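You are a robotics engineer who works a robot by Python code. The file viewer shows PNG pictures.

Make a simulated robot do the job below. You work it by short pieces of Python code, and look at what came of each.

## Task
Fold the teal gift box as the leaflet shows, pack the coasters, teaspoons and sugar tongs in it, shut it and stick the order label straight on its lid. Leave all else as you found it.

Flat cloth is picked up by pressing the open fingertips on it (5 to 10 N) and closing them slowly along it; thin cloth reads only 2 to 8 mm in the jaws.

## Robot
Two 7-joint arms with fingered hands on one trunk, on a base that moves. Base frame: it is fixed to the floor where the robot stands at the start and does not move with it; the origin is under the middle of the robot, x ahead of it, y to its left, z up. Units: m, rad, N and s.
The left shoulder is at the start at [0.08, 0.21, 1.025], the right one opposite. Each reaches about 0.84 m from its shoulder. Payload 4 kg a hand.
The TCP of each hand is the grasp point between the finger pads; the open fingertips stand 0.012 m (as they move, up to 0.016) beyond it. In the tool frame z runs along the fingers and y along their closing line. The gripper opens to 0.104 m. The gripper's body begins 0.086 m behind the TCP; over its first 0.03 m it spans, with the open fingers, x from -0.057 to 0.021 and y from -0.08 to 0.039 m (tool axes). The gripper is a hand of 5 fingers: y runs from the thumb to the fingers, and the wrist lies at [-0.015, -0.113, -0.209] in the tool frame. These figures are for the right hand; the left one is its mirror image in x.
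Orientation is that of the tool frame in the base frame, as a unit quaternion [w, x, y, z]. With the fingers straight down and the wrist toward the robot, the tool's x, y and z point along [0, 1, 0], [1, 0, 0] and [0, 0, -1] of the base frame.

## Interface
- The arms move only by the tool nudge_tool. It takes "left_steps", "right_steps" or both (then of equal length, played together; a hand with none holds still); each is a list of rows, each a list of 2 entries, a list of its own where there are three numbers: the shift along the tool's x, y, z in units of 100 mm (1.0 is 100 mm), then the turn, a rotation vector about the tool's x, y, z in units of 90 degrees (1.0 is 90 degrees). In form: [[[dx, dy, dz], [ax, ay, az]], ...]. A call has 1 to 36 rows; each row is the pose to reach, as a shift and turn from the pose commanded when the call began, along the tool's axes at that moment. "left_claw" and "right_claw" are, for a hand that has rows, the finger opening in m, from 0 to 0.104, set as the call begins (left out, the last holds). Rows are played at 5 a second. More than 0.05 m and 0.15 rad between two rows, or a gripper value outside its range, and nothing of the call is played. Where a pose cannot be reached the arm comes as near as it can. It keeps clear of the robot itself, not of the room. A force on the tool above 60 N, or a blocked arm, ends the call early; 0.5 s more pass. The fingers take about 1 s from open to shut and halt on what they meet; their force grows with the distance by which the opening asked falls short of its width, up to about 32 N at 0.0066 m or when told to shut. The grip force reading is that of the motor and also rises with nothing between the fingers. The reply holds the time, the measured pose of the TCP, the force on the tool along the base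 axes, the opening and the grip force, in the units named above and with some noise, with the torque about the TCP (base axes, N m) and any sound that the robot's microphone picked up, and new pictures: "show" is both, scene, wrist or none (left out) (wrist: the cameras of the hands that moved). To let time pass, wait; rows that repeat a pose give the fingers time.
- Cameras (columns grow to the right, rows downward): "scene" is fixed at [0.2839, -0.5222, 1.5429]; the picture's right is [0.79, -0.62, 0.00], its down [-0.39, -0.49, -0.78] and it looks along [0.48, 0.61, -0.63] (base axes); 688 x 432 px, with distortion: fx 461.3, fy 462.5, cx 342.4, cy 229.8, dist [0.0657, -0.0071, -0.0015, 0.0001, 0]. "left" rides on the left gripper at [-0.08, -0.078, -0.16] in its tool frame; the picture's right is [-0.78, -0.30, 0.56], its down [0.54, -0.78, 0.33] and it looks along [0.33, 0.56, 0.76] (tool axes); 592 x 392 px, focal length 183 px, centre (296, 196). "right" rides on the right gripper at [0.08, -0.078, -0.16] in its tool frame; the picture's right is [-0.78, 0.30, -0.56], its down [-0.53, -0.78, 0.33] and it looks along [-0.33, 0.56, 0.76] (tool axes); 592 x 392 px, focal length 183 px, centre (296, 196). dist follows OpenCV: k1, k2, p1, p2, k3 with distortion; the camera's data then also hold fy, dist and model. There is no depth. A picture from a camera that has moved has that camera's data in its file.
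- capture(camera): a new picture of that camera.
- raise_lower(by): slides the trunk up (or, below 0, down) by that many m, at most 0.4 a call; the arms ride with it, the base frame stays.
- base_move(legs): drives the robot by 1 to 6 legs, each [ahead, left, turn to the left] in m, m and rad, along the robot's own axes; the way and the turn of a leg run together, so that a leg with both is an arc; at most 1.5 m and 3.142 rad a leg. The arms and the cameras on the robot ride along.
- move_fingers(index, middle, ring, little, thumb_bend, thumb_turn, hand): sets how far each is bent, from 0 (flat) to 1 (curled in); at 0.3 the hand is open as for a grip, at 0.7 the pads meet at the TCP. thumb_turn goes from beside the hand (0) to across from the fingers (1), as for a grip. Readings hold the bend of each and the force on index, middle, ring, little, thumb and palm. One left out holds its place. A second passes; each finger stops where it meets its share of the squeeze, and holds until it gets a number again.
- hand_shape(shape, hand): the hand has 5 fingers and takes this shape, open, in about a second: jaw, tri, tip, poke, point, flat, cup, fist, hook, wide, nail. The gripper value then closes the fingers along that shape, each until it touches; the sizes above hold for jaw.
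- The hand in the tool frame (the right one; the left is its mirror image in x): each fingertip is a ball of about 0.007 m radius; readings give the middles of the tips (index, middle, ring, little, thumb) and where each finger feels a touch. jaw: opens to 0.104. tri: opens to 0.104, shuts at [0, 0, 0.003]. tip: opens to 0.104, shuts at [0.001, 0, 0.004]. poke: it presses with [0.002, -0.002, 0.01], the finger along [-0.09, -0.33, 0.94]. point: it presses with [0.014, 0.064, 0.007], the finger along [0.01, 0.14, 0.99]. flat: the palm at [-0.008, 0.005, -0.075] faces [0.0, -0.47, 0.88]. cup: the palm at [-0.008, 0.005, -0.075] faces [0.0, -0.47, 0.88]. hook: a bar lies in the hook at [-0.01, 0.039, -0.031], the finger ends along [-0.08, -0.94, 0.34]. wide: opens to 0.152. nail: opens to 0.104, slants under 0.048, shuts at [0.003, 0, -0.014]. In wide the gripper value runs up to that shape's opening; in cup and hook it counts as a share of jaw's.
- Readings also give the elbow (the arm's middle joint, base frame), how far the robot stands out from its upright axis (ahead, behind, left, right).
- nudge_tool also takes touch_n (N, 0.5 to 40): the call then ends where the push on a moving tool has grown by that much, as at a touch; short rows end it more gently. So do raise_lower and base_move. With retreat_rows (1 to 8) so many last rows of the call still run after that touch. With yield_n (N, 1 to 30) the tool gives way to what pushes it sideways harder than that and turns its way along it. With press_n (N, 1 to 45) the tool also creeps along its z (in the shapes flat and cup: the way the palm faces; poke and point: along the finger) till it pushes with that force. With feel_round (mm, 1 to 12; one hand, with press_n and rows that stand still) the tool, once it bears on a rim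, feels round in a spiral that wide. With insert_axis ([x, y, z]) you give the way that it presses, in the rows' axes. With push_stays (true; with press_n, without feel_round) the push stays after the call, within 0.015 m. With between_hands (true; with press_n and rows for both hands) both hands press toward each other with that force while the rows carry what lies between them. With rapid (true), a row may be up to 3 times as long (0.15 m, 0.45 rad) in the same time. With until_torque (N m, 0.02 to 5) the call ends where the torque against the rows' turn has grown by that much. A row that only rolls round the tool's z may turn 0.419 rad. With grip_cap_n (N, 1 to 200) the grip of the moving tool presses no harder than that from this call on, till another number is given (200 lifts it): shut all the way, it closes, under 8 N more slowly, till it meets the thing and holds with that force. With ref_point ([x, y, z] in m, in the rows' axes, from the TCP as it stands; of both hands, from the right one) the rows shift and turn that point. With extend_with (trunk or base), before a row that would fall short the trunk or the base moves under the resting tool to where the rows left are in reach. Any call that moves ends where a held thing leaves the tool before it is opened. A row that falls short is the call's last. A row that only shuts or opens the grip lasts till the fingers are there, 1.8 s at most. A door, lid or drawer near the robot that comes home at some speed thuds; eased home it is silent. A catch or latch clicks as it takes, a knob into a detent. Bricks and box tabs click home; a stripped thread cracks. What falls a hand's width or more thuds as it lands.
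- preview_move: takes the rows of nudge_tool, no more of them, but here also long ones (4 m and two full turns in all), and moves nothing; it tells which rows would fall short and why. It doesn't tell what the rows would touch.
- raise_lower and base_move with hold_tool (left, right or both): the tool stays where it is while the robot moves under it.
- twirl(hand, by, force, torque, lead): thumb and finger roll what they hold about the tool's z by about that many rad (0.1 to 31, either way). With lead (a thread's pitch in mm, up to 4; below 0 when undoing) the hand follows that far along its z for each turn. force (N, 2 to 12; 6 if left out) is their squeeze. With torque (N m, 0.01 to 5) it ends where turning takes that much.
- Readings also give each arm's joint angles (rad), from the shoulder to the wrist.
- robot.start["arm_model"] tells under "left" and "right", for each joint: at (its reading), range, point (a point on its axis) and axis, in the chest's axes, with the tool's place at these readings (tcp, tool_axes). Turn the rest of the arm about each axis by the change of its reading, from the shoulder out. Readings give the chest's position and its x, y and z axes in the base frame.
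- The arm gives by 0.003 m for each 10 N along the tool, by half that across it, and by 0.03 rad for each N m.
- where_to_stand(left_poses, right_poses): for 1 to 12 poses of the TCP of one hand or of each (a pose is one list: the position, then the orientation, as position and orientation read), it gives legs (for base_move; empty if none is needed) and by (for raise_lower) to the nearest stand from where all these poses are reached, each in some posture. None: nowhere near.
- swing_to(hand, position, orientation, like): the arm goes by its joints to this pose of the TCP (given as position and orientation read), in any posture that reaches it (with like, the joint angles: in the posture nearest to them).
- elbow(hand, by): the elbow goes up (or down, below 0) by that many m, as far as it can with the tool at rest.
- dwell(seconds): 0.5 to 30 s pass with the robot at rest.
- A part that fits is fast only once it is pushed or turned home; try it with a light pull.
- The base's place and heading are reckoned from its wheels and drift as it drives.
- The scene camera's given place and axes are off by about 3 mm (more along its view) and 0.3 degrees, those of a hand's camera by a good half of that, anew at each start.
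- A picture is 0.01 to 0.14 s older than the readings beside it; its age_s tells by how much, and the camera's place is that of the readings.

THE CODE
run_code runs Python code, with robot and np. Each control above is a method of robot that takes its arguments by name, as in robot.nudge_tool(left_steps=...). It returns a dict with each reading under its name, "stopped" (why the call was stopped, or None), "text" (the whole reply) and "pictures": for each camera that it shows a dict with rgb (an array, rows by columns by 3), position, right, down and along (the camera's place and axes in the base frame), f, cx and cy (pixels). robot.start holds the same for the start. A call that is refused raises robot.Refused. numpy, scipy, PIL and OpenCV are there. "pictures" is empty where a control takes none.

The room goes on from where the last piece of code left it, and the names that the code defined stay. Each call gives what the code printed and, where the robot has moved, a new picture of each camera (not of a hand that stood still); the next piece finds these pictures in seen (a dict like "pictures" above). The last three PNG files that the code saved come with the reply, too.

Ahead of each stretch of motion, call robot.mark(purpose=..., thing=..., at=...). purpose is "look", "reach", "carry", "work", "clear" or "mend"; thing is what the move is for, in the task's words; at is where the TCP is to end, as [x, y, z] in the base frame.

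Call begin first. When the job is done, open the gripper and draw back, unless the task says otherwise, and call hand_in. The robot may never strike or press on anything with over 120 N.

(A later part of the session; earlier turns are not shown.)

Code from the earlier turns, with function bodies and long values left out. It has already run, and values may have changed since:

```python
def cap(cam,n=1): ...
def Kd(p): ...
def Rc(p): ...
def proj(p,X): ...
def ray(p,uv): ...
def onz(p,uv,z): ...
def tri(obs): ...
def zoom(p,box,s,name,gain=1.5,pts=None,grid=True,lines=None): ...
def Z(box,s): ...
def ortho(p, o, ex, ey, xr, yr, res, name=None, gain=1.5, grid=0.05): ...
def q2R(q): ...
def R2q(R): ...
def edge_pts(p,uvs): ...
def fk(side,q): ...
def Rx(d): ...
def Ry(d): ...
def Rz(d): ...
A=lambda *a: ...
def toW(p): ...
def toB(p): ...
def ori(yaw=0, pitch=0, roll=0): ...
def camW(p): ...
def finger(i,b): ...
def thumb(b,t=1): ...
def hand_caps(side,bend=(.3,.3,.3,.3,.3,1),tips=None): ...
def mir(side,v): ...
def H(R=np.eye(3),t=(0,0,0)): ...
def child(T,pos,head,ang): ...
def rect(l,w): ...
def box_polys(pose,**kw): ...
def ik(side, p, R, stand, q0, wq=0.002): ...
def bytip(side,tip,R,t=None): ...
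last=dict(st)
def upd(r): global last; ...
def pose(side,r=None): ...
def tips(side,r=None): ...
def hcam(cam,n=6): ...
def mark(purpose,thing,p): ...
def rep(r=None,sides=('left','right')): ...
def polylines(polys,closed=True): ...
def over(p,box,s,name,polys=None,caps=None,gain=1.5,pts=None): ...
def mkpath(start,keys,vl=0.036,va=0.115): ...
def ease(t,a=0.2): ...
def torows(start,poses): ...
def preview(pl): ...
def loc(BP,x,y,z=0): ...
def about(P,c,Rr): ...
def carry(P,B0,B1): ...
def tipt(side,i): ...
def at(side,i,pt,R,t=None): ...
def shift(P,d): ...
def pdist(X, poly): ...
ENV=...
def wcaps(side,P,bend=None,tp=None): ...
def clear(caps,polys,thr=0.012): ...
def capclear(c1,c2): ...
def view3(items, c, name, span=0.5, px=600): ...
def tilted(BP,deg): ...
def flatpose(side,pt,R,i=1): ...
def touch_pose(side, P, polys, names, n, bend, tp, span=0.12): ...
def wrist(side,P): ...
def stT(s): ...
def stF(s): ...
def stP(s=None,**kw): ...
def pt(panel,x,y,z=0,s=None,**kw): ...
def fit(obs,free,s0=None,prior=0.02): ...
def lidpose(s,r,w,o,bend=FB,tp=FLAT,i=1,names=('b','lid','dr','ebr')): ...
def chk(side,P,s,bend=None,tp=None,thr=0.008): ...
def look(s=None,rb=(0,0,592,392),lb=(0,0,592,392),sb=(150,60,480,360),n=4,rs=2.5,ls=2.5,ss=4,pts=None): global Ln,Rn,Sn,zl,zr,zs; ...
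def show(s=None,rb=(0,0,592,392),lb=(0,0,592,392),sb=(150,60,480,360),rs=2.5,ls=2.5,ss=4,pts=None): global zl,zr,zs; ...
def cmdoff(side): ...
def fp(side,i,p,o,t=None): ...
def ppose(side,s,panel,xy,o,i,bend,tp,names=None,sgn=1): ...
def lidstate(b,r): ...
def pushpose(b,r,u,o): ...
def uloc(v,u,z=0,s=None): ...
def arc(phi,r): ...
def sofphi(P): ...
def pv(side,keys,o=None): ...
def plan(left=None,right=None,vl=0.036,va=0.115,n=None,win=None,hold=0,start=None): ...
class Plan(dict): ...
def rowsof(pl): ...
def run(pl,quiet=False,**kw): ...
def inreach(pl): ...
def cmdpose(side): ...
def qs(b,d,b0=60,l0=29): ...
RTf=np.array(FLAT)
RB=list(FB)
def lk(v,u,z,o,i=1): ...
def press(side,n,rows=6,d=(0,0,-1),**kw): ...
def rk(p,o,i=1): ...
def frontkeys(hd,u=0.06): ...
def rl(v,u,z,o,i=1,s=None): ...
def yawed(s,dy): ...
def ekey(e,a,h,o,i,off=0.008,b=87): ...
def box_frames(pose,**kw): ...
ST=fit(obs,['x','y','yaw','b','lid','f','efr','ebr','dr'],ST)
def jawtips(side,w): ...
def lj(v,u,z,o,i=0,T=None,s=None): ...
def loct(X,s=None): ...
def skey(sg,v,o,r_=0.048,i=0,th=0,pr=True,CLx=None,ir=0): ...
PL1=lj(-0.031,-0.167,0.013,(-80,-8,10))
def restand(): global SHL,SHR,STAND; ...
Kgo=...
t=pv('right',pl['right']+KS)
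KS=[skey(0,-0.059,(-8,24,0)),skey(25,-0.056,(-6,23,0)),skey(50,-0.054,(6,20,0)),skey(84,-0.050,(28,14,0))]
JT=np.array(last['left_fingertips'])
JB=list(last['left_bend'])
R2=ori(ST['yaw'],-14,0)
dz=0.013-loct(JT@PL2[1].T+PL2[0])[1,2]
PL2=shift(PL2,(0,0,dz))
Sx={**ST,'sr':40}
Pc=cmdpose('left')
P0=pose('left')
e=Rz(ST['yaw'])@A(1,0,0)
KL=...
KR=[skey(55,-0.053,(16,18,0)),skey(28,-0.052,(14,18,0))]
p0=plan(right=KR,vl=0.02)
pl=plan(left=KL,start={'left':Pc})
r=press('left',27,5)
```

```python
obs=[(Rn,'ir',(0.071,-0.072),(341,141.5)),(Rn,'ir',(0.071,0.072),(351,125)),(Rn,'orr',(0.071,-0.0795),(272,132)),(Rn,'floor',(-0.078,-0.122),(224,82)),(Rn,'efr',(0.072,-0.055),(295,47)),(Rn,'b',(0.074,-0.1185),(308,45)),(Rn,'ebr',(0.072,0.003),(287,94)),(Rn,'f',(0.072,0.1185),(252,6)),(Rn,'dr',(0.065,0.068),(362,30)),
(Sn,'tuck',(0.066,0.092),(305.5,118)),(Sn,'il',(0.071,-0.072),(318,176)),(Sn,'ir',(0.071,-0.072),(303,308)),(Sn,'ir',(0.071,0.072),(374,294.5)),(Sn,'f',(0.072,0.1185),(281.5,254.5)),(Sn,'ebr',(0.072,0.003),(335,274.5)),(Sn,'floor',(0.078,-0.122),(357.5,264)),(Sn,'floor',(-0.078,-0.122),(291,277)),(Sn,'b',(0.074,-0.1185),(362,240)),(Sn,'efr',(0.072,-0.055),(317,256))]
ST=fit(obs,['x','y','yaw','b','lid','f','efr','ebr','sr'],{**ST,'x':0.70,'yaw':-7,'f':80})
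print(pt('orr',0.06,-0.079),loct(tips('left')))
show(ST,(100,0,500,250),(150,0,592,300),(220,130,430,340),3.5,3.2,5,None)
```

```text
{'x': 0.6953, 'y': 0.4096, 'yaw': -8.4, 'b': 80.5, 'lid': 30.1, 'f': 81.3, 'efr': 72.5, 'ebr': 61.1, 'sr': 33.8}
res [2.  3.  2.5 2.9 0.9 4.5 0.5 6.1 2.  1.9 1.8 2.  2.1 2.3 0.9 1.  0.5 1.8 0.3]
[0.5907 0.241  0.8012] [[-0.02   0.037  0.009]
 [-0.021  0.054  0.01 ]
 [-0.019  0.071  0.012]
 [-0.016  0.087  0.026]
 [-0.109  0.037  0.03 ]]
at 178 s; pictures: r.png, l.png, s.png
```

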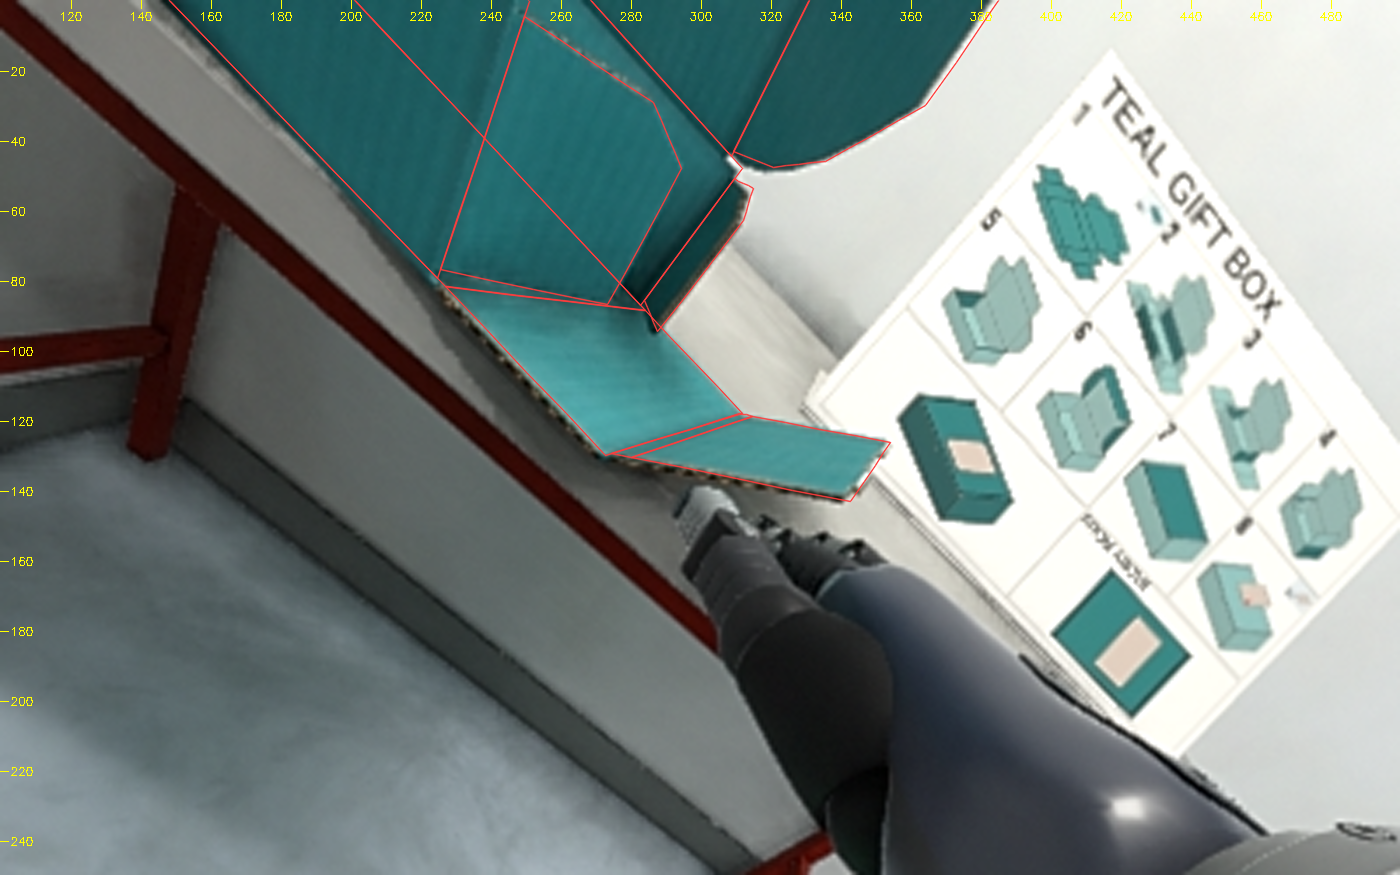

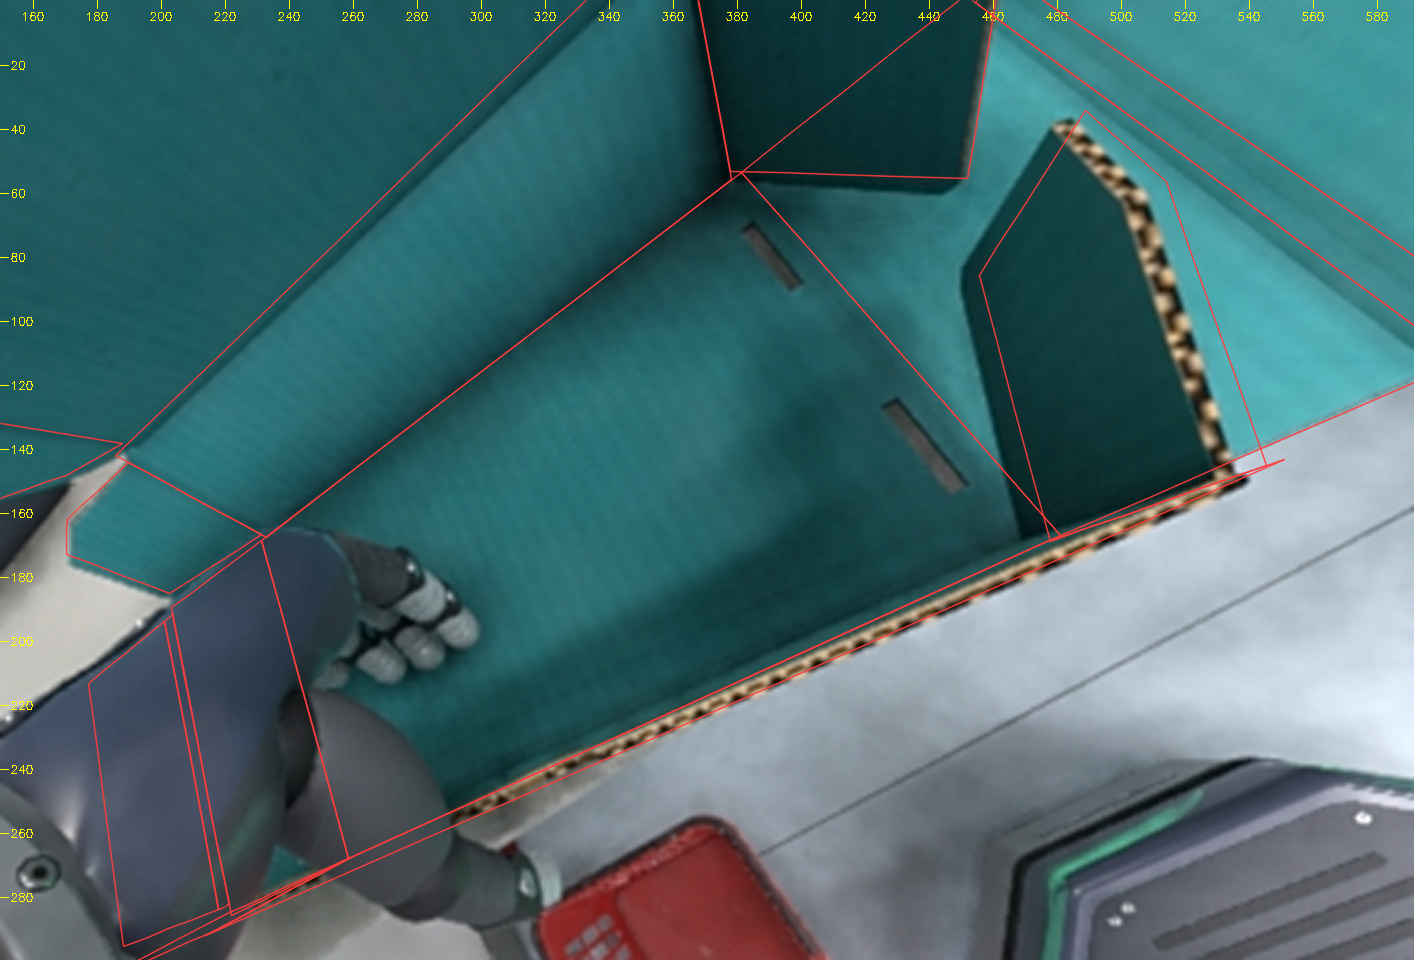

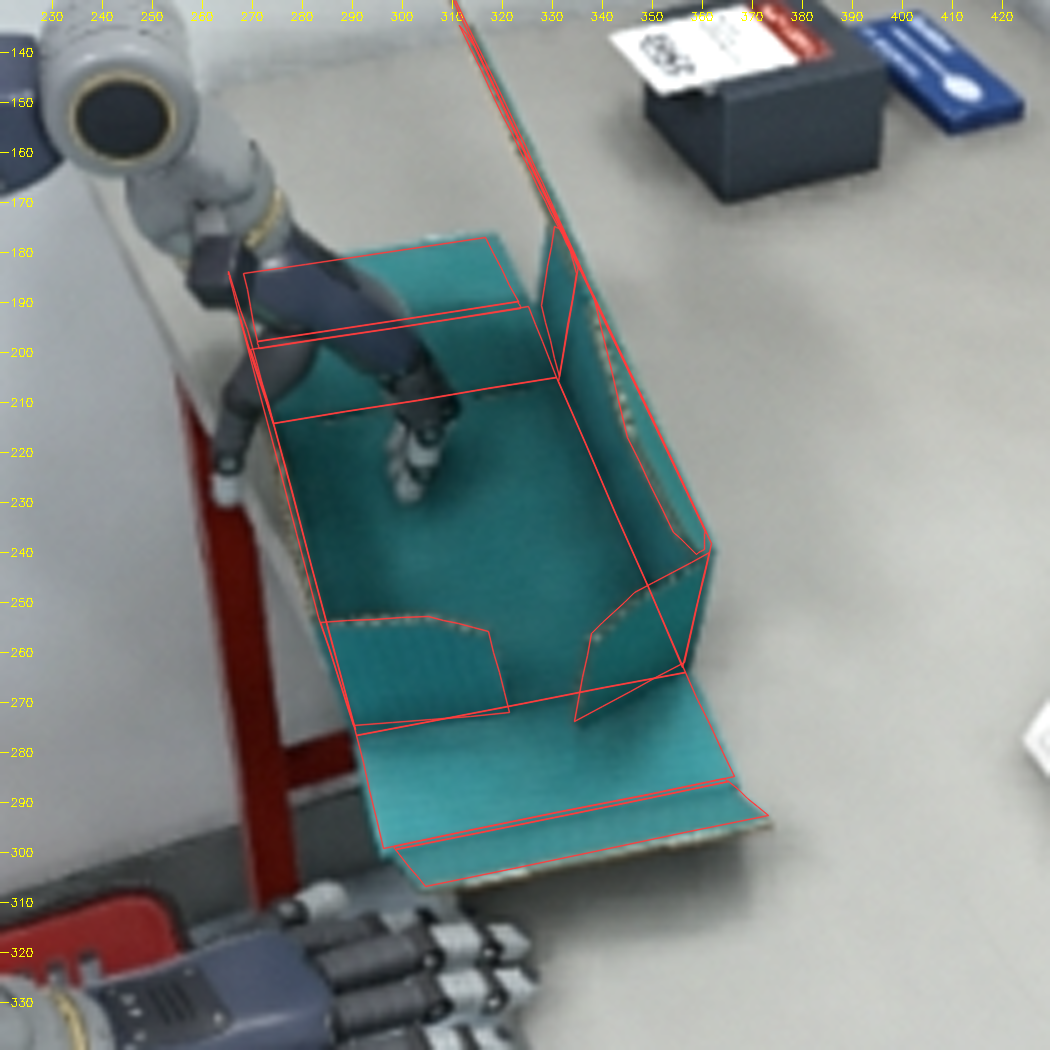

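```python
CL1=wcaps('left',pose('left'))
KS=[skey(34,-0.054,(18,17,0)),skey(62,-0.048,(32,14,0),th=4),skey(92,-0.042,(48,10,0),th=5),skey(124,-0.04,(62,4,0),th=2),skey(140,-0.04,(70,0,0),ir=12),skey(140,-0.04,(72,-2,0),ir=40,r_=0.046)]
pl=plan(right=KS,vl=0.016,hold=2); assert inreach(pl)
mark('work','teal gift box: fold the right inner wall over',KS[-1][0])
r=run(pl); rep(r,['left']); print(loct(tips('right')))
look({**ST,'sr':140,'ir':40},(100,0,500,250),(300,0,592,250),(260,210,400,330),4,3.5,4.5,8)
```

```text
34 f0/ir [ 0.059 -0.073] [-0.054 -0.244  0.023] [0.36 0.11 0.94] {'f0/ir': 0} (np.float64(0.223), 'th/cam') {}
62 f0/ir [ 0.048 -0.048] [-0.048 -0.222  0.053] [0.4  0.07 0.98] {'f0/ir': 0} (np.float64(0.195), 'th/cam') {}
92 f0/ir [ 0.048 -0.042] [-0.042 -0.193  0.063] [0.46 0.05 1.01] {'f0/ir': 0, 'f1/ir': 7} (np.float64(0.176), 'th/cam') {}
124 f1/ir [ 0.043 -0.015] [-0.04  -0.168  0.053] [0.52 0.06 1.02] {'f1/ir': 0, 'f0/ir': 1} (np.float64(0.168), 'th/cam') {}
140 f1/ir [ 0.046 -0.015] [-0.04  -0.151  0.039] [0.56 0.07 1.02] {'f1/ir': 0, 'f1/efr': 3, 'f0/ir': 6} (np.float64(0.167), 'th/cam') {}
140 f1/ir [ 0.048 -0.015] [-0.04  -0.142  0.019] [0.57 0.08 1.01] {'f1/efr': -5, 'f1/ir': 0, 'f0/efr': 3, 'f1/orr': 5, 'f2/ir': 5, 'f1/table': 6, 'f0/ir': 6, 'f2/ebr': 8} (np.float64(0.162), 'f1/f0') {}
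t 181.1 stopped: None []
right p [0.6036 0.184  0.8   ] F [-0.6 -2.4  3.2] ff [0.0, 4.2, 0.0, 0.1, 0.0, 0.0] bend [0.0, 0.0, 0.0, 0.0, 0.7, 0.0] w 0.0958 q [ 0.1   0.43 -0.57  1.46  0.59 -1.31 -0.62]
["right joints allow a turn about the tool's z of: [3.491, -2.094]"]
 err right [0.9 0.8 2.4] mm [ 0.7 -0.4 -0.2] rows 15
t 181.1 stopped: None []
left p [0.6379 0.4581 0.8241] F [-4.8  0.1 26.4] ff [6.5, 19.9, 0.0, 0.1, 0.0, 0.0] bend [0.38, 0.4, 0.4, 0.4, 0.42, 0.98] w 0.0758 q [ 1.02  0.72 -1.18  1.54  0.61 -1.37  0.15]
["right joints allow a turn about the tool's z of: [3.491, -2.094]"]
[[-0.038 -0.141  0.023]
 [-0.013 -0.136  0.02 ]
 [ 0.004 -0.153  0.021]
 [ 0.019 -0.181  0.034]
 [-0.08  -0.17   0.045]]
at 181 s; pictures: scene, right, r.png, l.png, s.png
```

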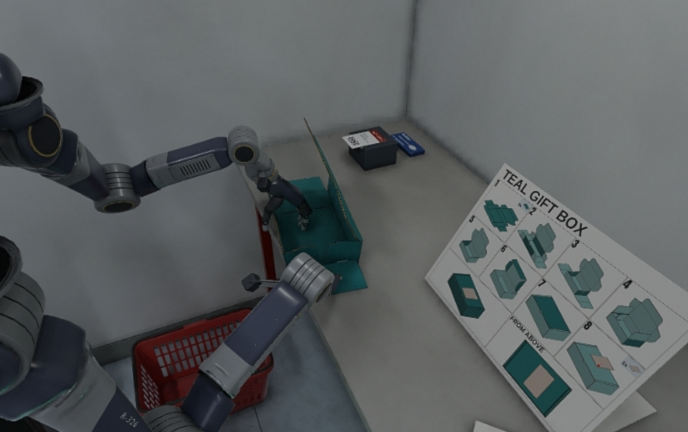

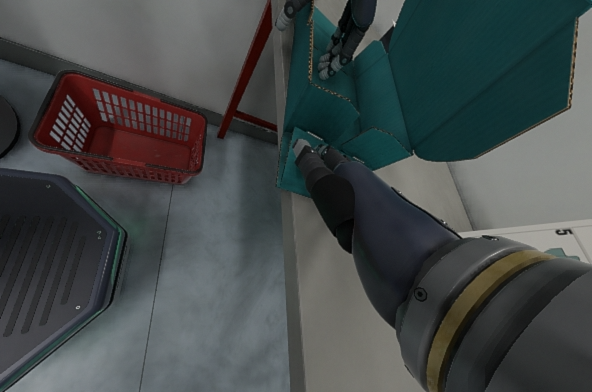

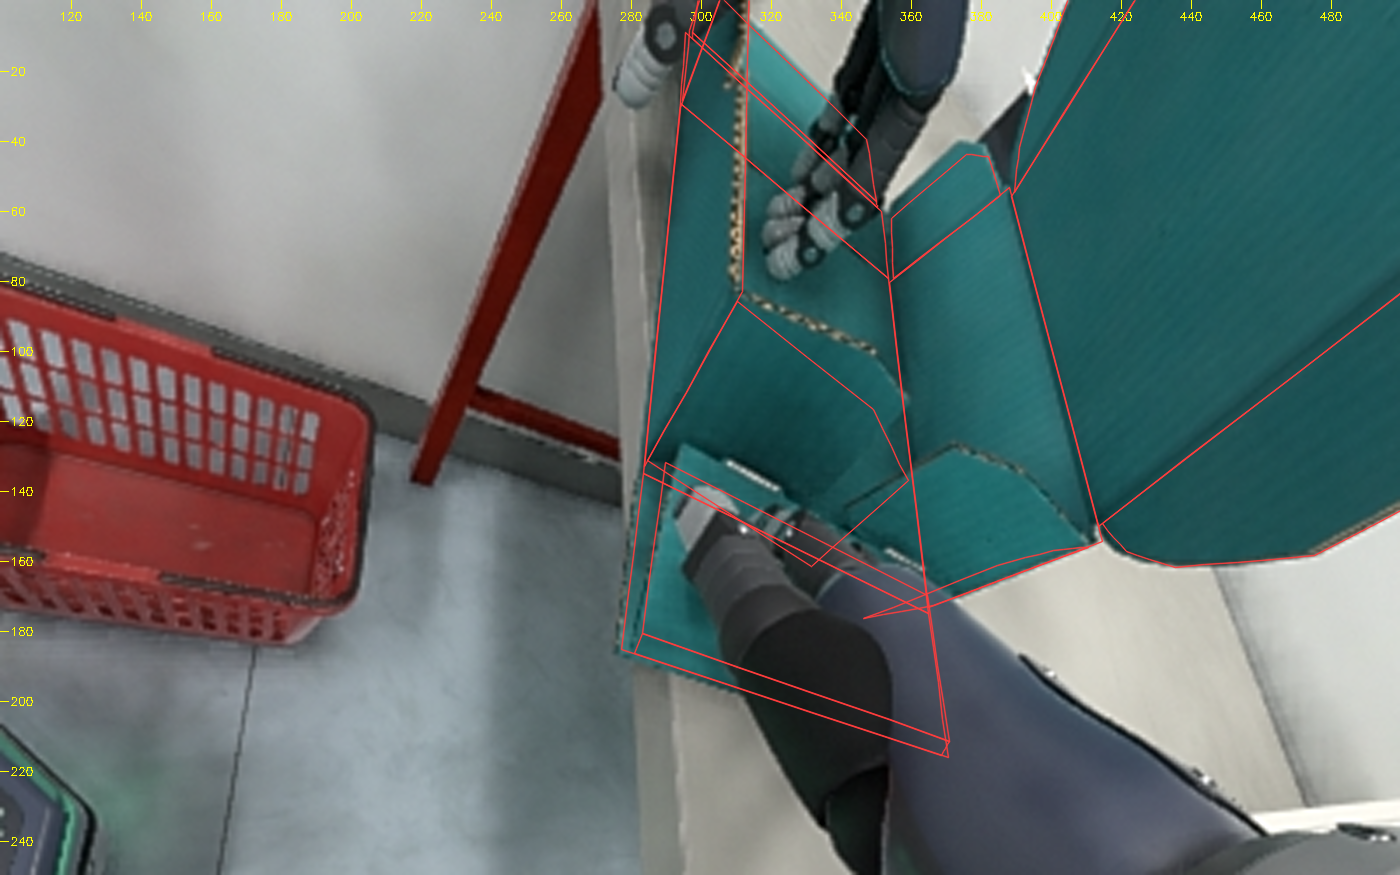

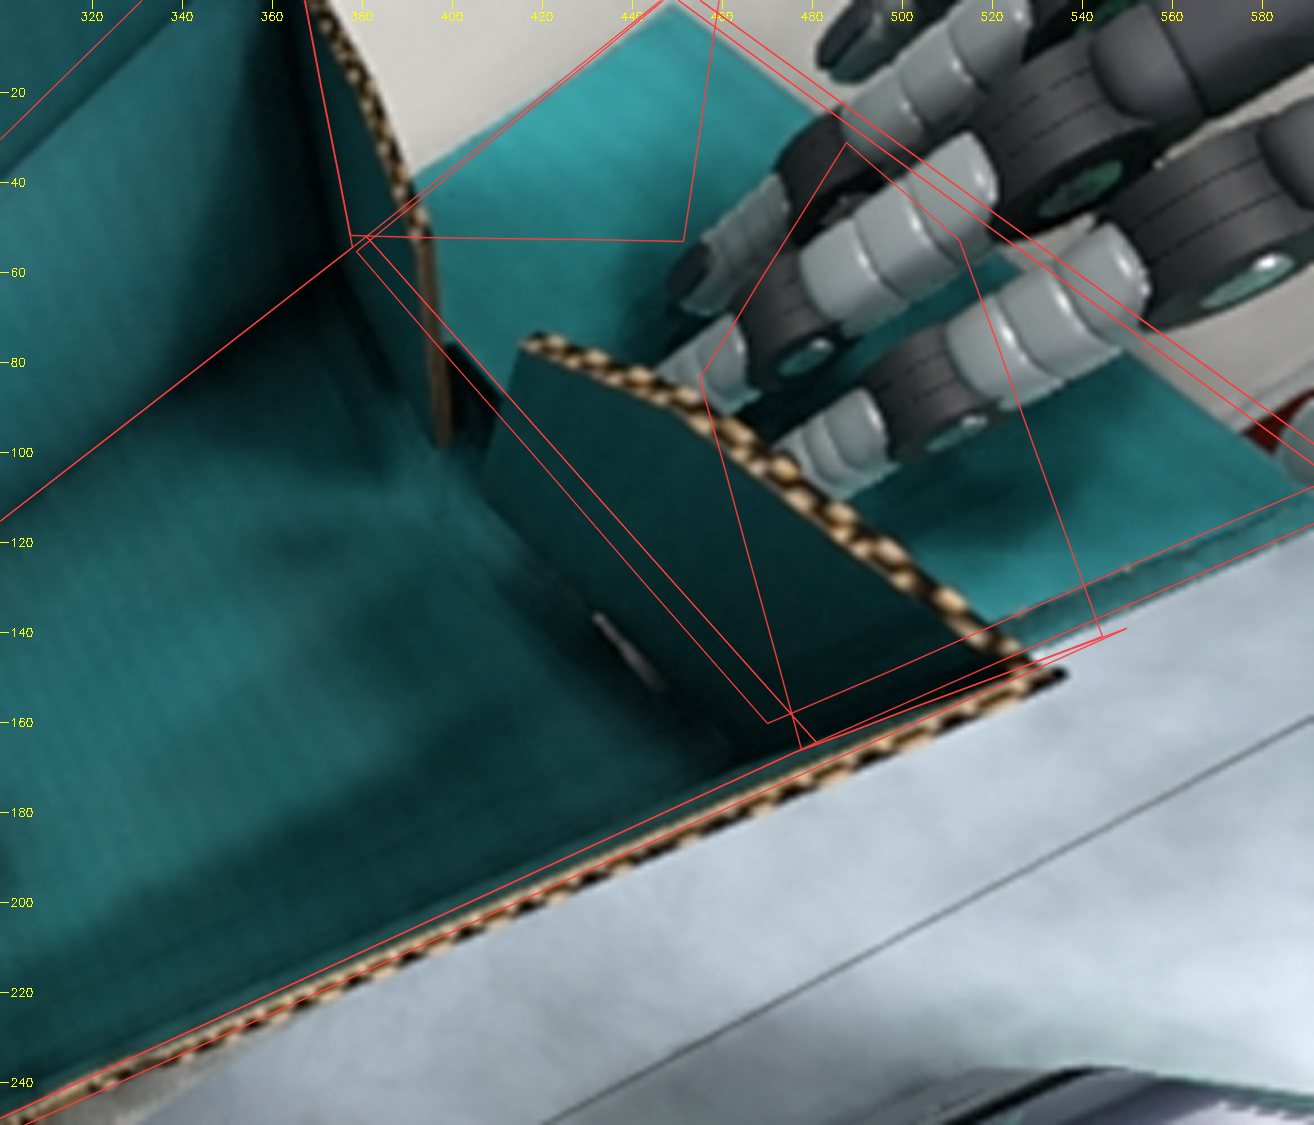

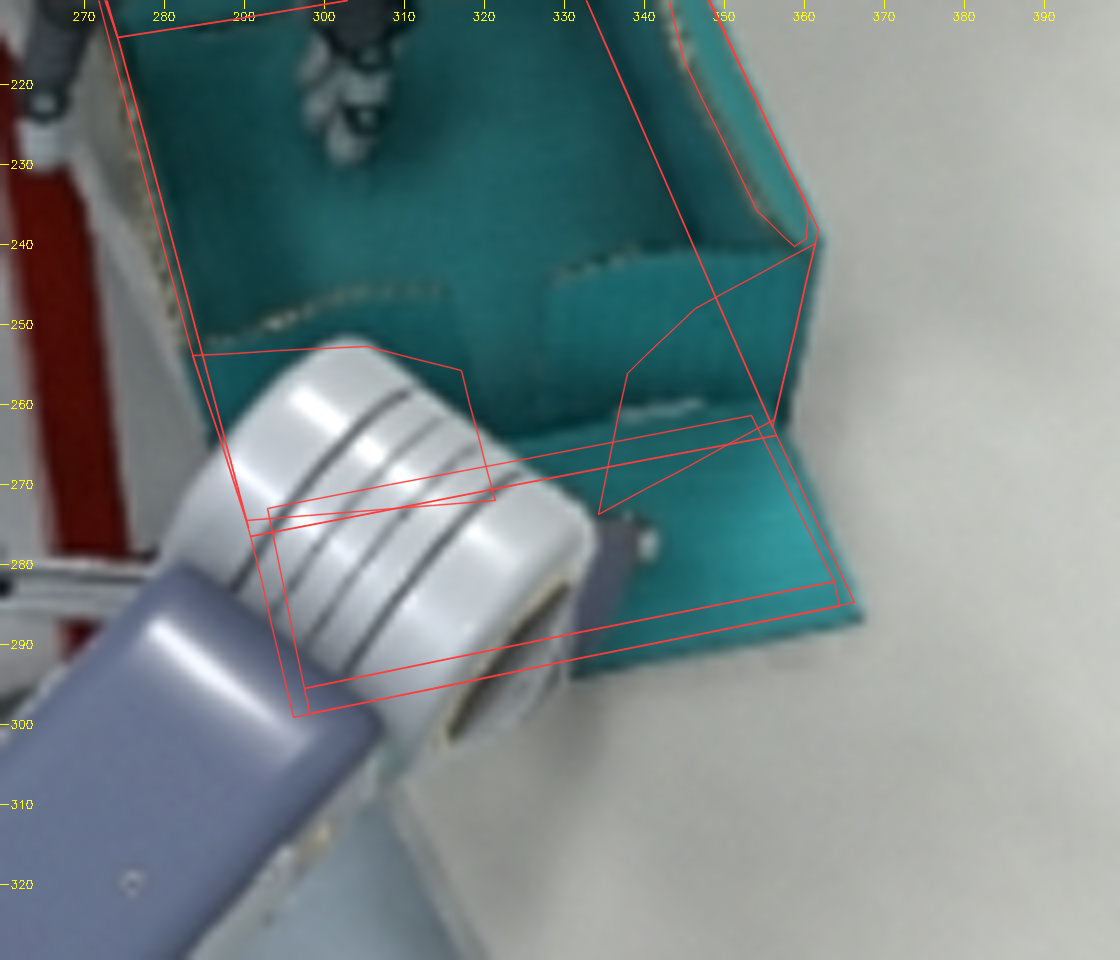

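```python
P=shift(pose('right'),(0,0,-0.012)); pl=plan(right=[P],vl=0.005); assert inreach(pl)
mark('work','teal gift box: press the top fold',P[0])
r=run(pl,touch_n=8); print(loct(tips('right')))
K=[skey(140,-0.04,(70,0,0),ir=12,pr=False),skey(120,-0.04,(62,4,0),pr=False),skey(85,-0.045,(48,10,0),pr=False),rl(-0.06,-0.225,0.04,(34,14,0),0),rl(-0.10,-0.222,0.014,(16,20,0),0)]
pl=plan(right=K,vl=0.024); assert inreach(pl)
mark('reach','teal gift box: under the right outer wall',K[-1][0])
r=run(pl)
ST.update(sr=78,ir=15)
look(ST,(100,0,500,250),(300,0,592,250),(260,210,400,330),4,3.5,4.5,8)
```

```text
t 182.4 stopped: None []
right p [0.6051 0.1831 0.7917] F [-1.  -3.6  8.4] ff [0.4, 8.8, 0.1, 0.0, 0.1, 0.0] bend [0.0, 0.0, 0.0, 0.0, 0.7, 0.0] w 0.0 q [ 0.11  0.41 -0.57  1.45  0.6  -1.27 -0.65]
["right joints allow a turn about the tool's z of: [3.491, -1.92]"]
 err right [ 1.5 -0.9  3.7] mm [ 1.  -0.7  0. ] rows 4
[[-0.038 -0.141  0.017]
 [-0.013 -0.136  0.015]
 [ 0.005 -0.154  0.015]
 [ 0.02  -0.182  0.027]
 [-0.078 -0.171  0.038]]
t 186.5 stopped: None []
right p [0.4822 0.1815 0.7554] F [-0.5 -0.4 -1. ] ff [0.1, 0.0, 0.1, 0.0, 0.0, 0.1] bend [0.01, 0.0, 0.0, 0.0, 0.7, 0.0] w 0.0959 q [ 0.37 -0.56 -0.88  1.76 -1.06 -0.56  0.76]
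["right joints allow a turn about the tool's z of: [0.0, -5.411]"]
 err right [-2.4 -0.3 -2.6] mm [-1.6  1.  -0.2] rows 13
at 187 s; pictures: scene, right, r.png, l.png, s.png
```

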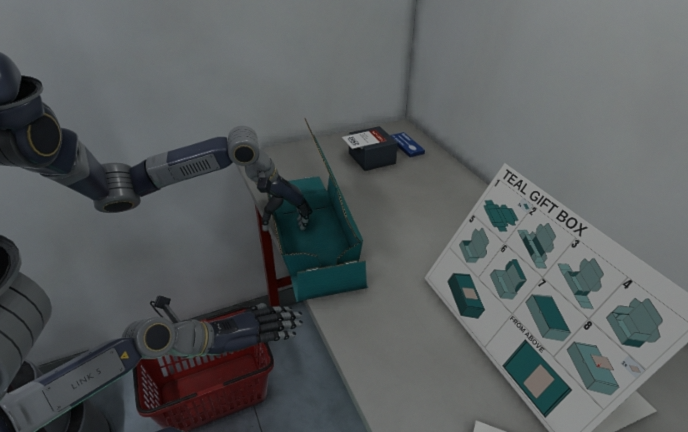

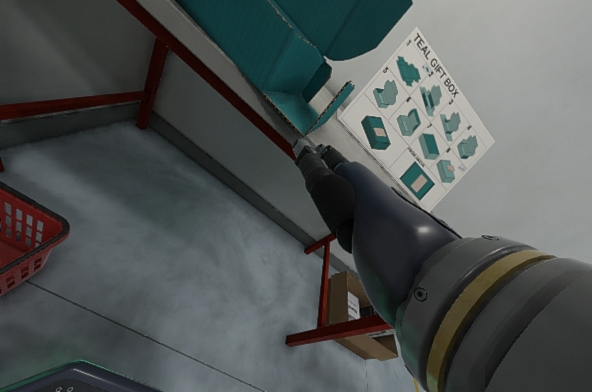

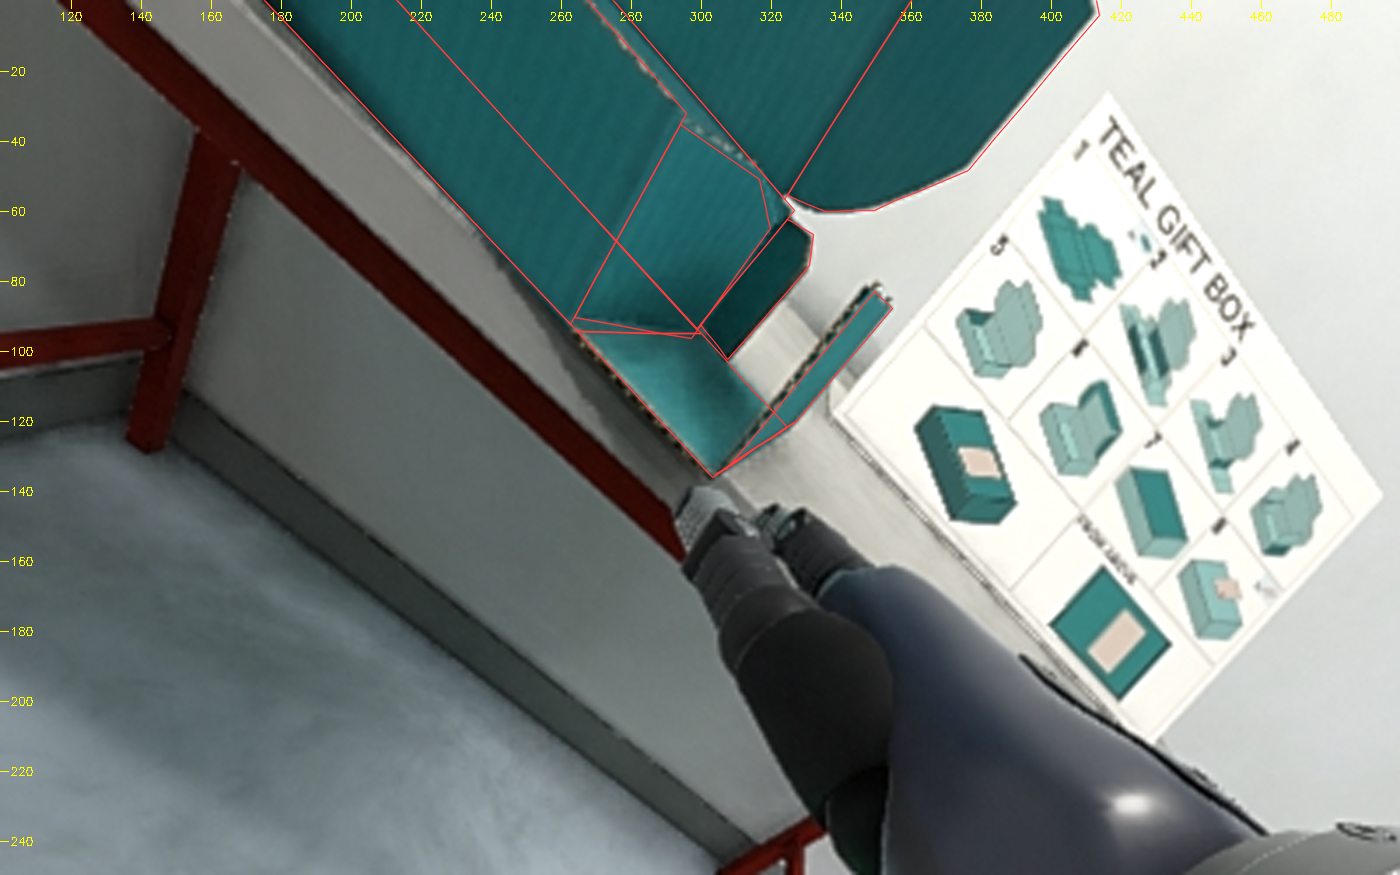

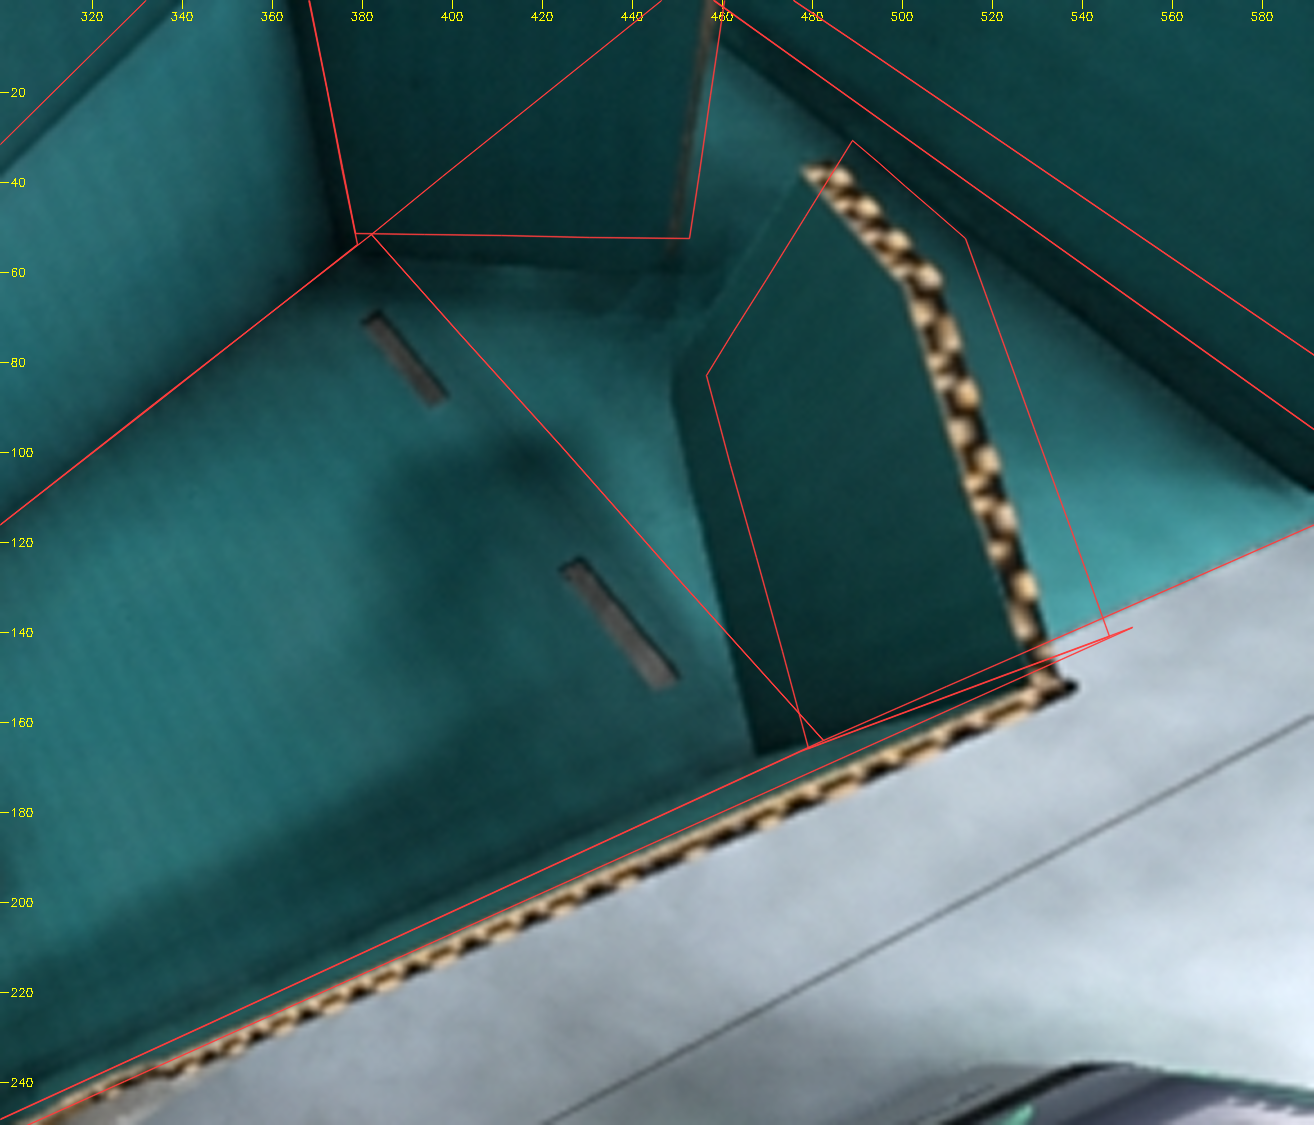

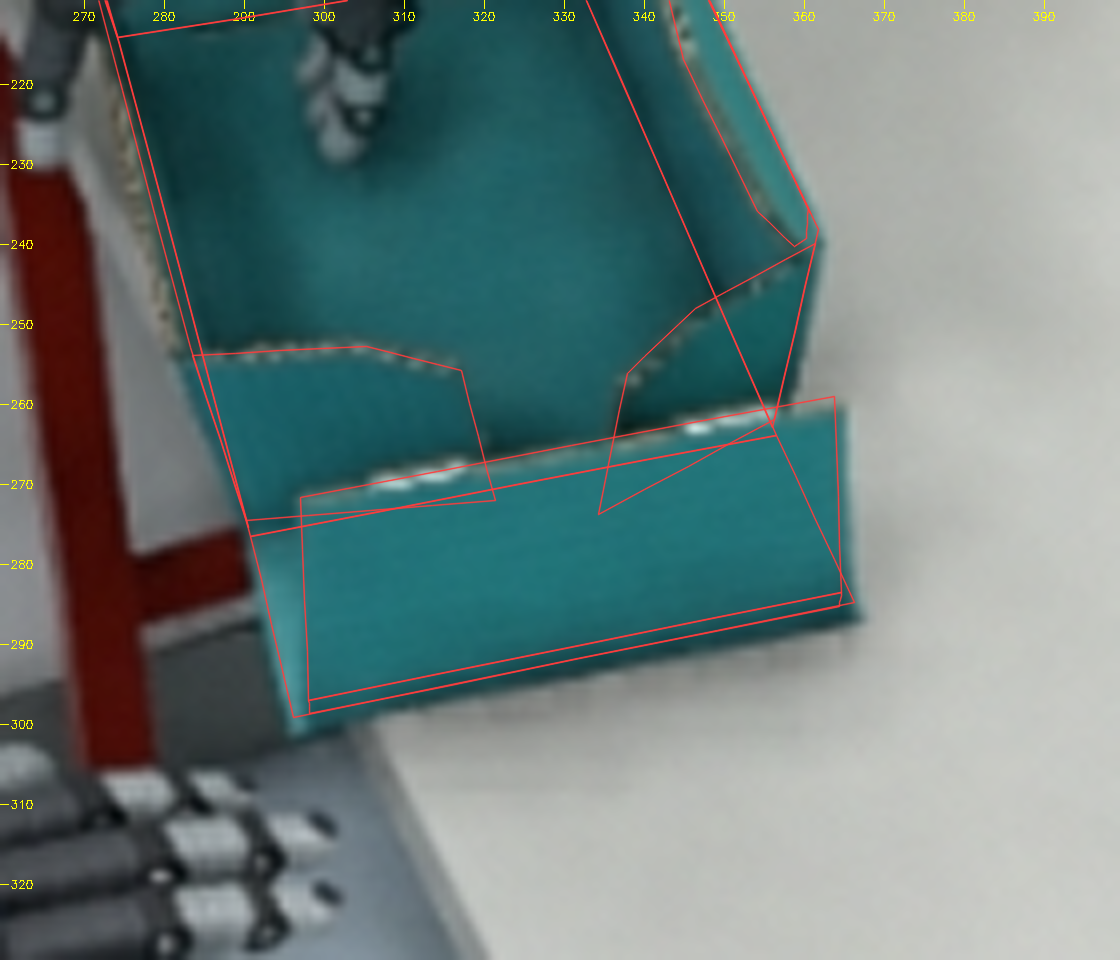

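```python
ST.update(sr=78,ir=16,f=80)
def pclear(s,a,bs):
    P=stP(s); X=np.concatenate([np.linspace(P[a][i],P[a][(i+1)%len(P[a])],40) for i in range(len(P[a]))])
    return {b:round(1000*pdist(X,P[b]).min(),1) for b in bs}
for th in (20,30,40,50,60,70,80,90): print(th,pclear({**ST,'orr':th,'efr':max(73,th),'ebr':max(61,th+5)},'ir',['dr','lid','b','f','efr','ebr']))
def okey(th,v,o,r_=0.06,i=1):
    s={**ST,'orr':th,'efr':max(73,th),'ebr':max(61,th)}
    P,who,xy=ppose('right',s,'orr',(r_,v),o,i,RB,RTf,sgn=1)
    print(th,who,xy,loct(P[0]+P[1]@RTf[i]),np.round(P[0]+P[1]@RTf[i],3),np.round(wrist('right',P),2),clear(wcaps('right',P,RB,RTf),{**stP(s),**ENV},0.009),capclear(wcaps('right',P,RB,RTf),CL1)[0])
    return P
KO=[okey(0,-0.068,(18,26,0)),okey(18,-0.066,(24,24,0)),okey(42,-0.058,(44,18,0)),okey(68,-0.045,(62,12,0)),okey(93,-0.038,(70,6,0))]
```

```text
20 {'dr': np.float64(6.8), 'lid': np.float64(48.7), 'b': np.float64(49.6), 'f': np.float64(50.5), 'efr': np.float64(34.4), 'ebr': np.float64(28.7)}
30 {'dr': np.float64(1.3), 'lid': np.float64(31.5), 'b': np.float64(39.1), 'f': np.float64(40.2), 'efr': np.float64(28.6), 'ebr': np.float64(25.5)}
40 {'dr': np.float64(4.0), 'lid': np.float64(14.4), 'b': np.float64(30.1), 'f': np.float64(31.5), 'efr': np.float64(21.7), 'ebr': np.float64(18.2)}
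50 {'dr': np.float64(7.9), 'lid': np.float64(7.0), 'b': np.float64(23.2), 'f': np.float64(24.6), 'efr': np.float64(14.5), 'ebr': np.float64(10.0)}
60 {'dr': np.float64(10.1), 'lid': np.float64(8.5), 'b': np.float64(18.8), 'f': np.float64(19.9), 'efr': np.float64(8.8), 'ebr': np.float64(3.9)}
70 {'dr': np.float64(11.5), 'lid': np.float64(11.1), 'b': np.float64(16.5), 'f': np.float64(17.3), 'efr': np.float64(3.5), 'ebr': np.float64(5.3)}
80 {'dr': np.float64(12.1), 'lid': np.float64(14.5), 'b': np.float64(15.5), 'f': np.float64(16.1), 'efr': np.float64(0.3), 'ebr': np.float64(3.5)}
90 {'dr': np.float64(13.4), 'lid': np.float64(14.7), 'b': np.float64(14.9), 'f': np.float64(15.5), 'efr': np.float64(3.3), 'ebr': np.float64(0.0)}
0 f1/orr [ 0.065 -0.084] [-0.068 -0.182 -0.01 ] [0.602 0.239 0.79 ] [0.33 0.19 0.87] {'f1/orr': 0, 'f1/tedge': 2, 'f1/sr': 5, 'f0/orr': 5, 'f1/table': 7, 'f2/tedge': 8, 'f2/orr': 8, 'f2/sr': 8} 0.178
18 f1/orr [ 0.068 -0.081] [-0.066 -0.182  0.01 ] [0.604 0.239 0.81 ] [0.34 0.16 0.89] {'f1/orr': 0, 'f0/orr': 1, 'f1/sr': 2, 'f1/table': 5, 'f1/tedge': 5, 'f2/table': 8, 'f2/tedge': 8, 'f1/ir': 9} 0.183
42 f0/orr [ 0.055 -0.082] [-0.058 -0.176  0.03 ] [0.612 0.244 0.831] [0.4  0.09 0.94] {'f0/orr': 0, 'f1/orr': 8} 0.182
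68 f0/orr [ 0.063 -0.07 ] [-0.045 -0.154  0.053] [0.628 0.264 0.853] [0.48 0.06 0.99] {'f0/orr': 0, 'f1/orr': 3, 'f0/sr': 4, 'f1/sr': 7} 0.155
93 f1/orr [ 0.06  -0.038] [-0.038 -0.126  0.061] [0.639 0.291 0.862] [0.53 0.08 1.03] {'f1/orr': 0, 'f0/orr': 2, 'f1/efr': 3, 'f0/efr': 3, 'f0/sr': 4, 'f1/sr': 6} 0.134
at 187 s; pictures: none, as the robot has not moved
```

```python
KO=[okey(0,-0.0685,(18,26,0)),okey(18,-0.066,(24,24,0)),okey(42,-0.058,(44,18,0),0.058),okey(68,-0.045,(62,12,0),0.055),okey(92,-0.038,(70,6,0),0.054)]
Kgo=[rl(-0.098,-0.205,-0.014,(18,25,0),1),shift(KO[0],(-0.004,0,-0.009))]
pl=plan(right=Kgo,vl=0.022); assert inreach(pl)
print([min(list(clear(wcaps('right',P,RB,RTf),{**stP(ST),**ENV},0.1).values())+[99]) for P in pl['right']])
mark('reach','teal gift box: under the right outer wall',Kgo[-1][0])
r=run(pl)
pl=plan(right=KO,vl=0.012,hold=1); assert inreach(pl)
mark('work','teal gift box: raise the right outer wall',KO[-1][0])
r=run(pl); rep(r,['left']); print(loct(tips('right')))
look({**ST,'orr':92,'efr':91,'ebr':91},(150,0,500,250),(300,0,592,250),(260,200,400,320),4,4,4.5,8)
```

```text
0 f1/orr [ 0.065 -0.084] [-0.068 -0.182 -0.01 ] [0.601 0.239 0.791] [0.33 0.19 0.87] {'f1/orr': 0, 'f1/tedge': 3, 'f1/sr': 5, 'f0/orr': 5, 'f1/table': 7, 'f2/orr': 8, 'f2/sr': 8, 'f2/tedge': 8} 0.178
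18 f1/orr [ 0.068 -0.081] [-0.066 -0.182  0.01 ] [0.604 0.239 0.81 ] [0.34 0.16 0.89] {'f1/orr': 0, 'f0/orr': 1, 'f1/sr': 2, 'f1/table': 5, 'f1/tedge': 5, 'f2/table': 8, 'f2/tedge': 8, 'f1/ir': 9} 0.183
42 f0/orr [ 0.053 -0.082] [-0.058 -0.175  0.029] [0.612 0.245 0.829] [0.4  0.09 0.94] {'f0/orr': 0, 'f1/orr': 8} 0.182
68 f0/orr [ 0.058 -0.07 ] [-0.045 -0.152  0.048] [0.629 0.266 0.849] [0.48 0.06 0.99] {'f0/orr': 0, 'f1/orr': 3, 'f0/sr': 7} 0.158
92 f1/orr [ 0.054 -0.038] [-0.038 -0.127  0.055] [0.639 0.289 0.855] [0.53 0.08 1.02] {'f1/orr': 0, 'f0/orr': 2, 'f1/efr': 3, 'f0/efr': 4, 'f0/sr': 8} 0.14
[25, 22, 19, 13, 7]
t 188.1 stopped: None []
right p [0.5112 0.2368 0.7179] F [0.1 0.1 0. ] ff [0.0, 0.0, 0.1, 0.0, 0.1, 0.0] bend [0.01, 0.0, 0.0, 0.0, 0.7, 0.0] w 0.0959 q [ 0.56 -0.44 -1.11  1.44 -1.54 -0.47  1.3 ]
["right joints allow a turn about the tool's z of: [0.175, -0.175]"]
 err right [ 1.4  0.7 -0.3] mm [-0.3  0.1  0.2] rows 5
t 192.0 stopped: None []
right p [0.579  0.2005 0.8253] F [-4.9 -6.2  0.8] ff [0.0, 7.5, 0.0, 0.1, 0.1, 0.0] bend [0.01, 0.0, 0.0, 0.0, 0.7, 0.0] w 0.0959 q [-0.11  0.27 -0.27  1.65  0.54 -1.29 -0.66]
["right joints allow a turn about the tool's z of: [3.84, -2.793]"]
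 err right [-1.2 -3.4 -0.3] mm [ 0.7 -0.4 -0. ] rows 17
t 192.0 stopped: None []
left p [0.6429 0.4573 0.8227] F [ 8.   1.1 23.3] ff [22.1, 0.1, 0.1, 0.0, 1.1, 0.0] bend [0.42, 0.48, 0.49, 0.51, 0.52, 1.0] w 0.0555 q [ 1.02  0.72 -1.17  1.53  0.61 -1.36  0.15]
["right joints allow a turn about the tool's z of: [3.84, -2.793]"]
[[-0.064 -0.132  0.06 ]
 [-0.04  -0.13   0.056]
 [-0.021 -0.146  0.06 ]
 [-0.008 -0.175  0.069]
 [-0.107 -0.163  0.078]]
at 192 s; pictures: scene, right, left, r.png, l.png, s.png
```

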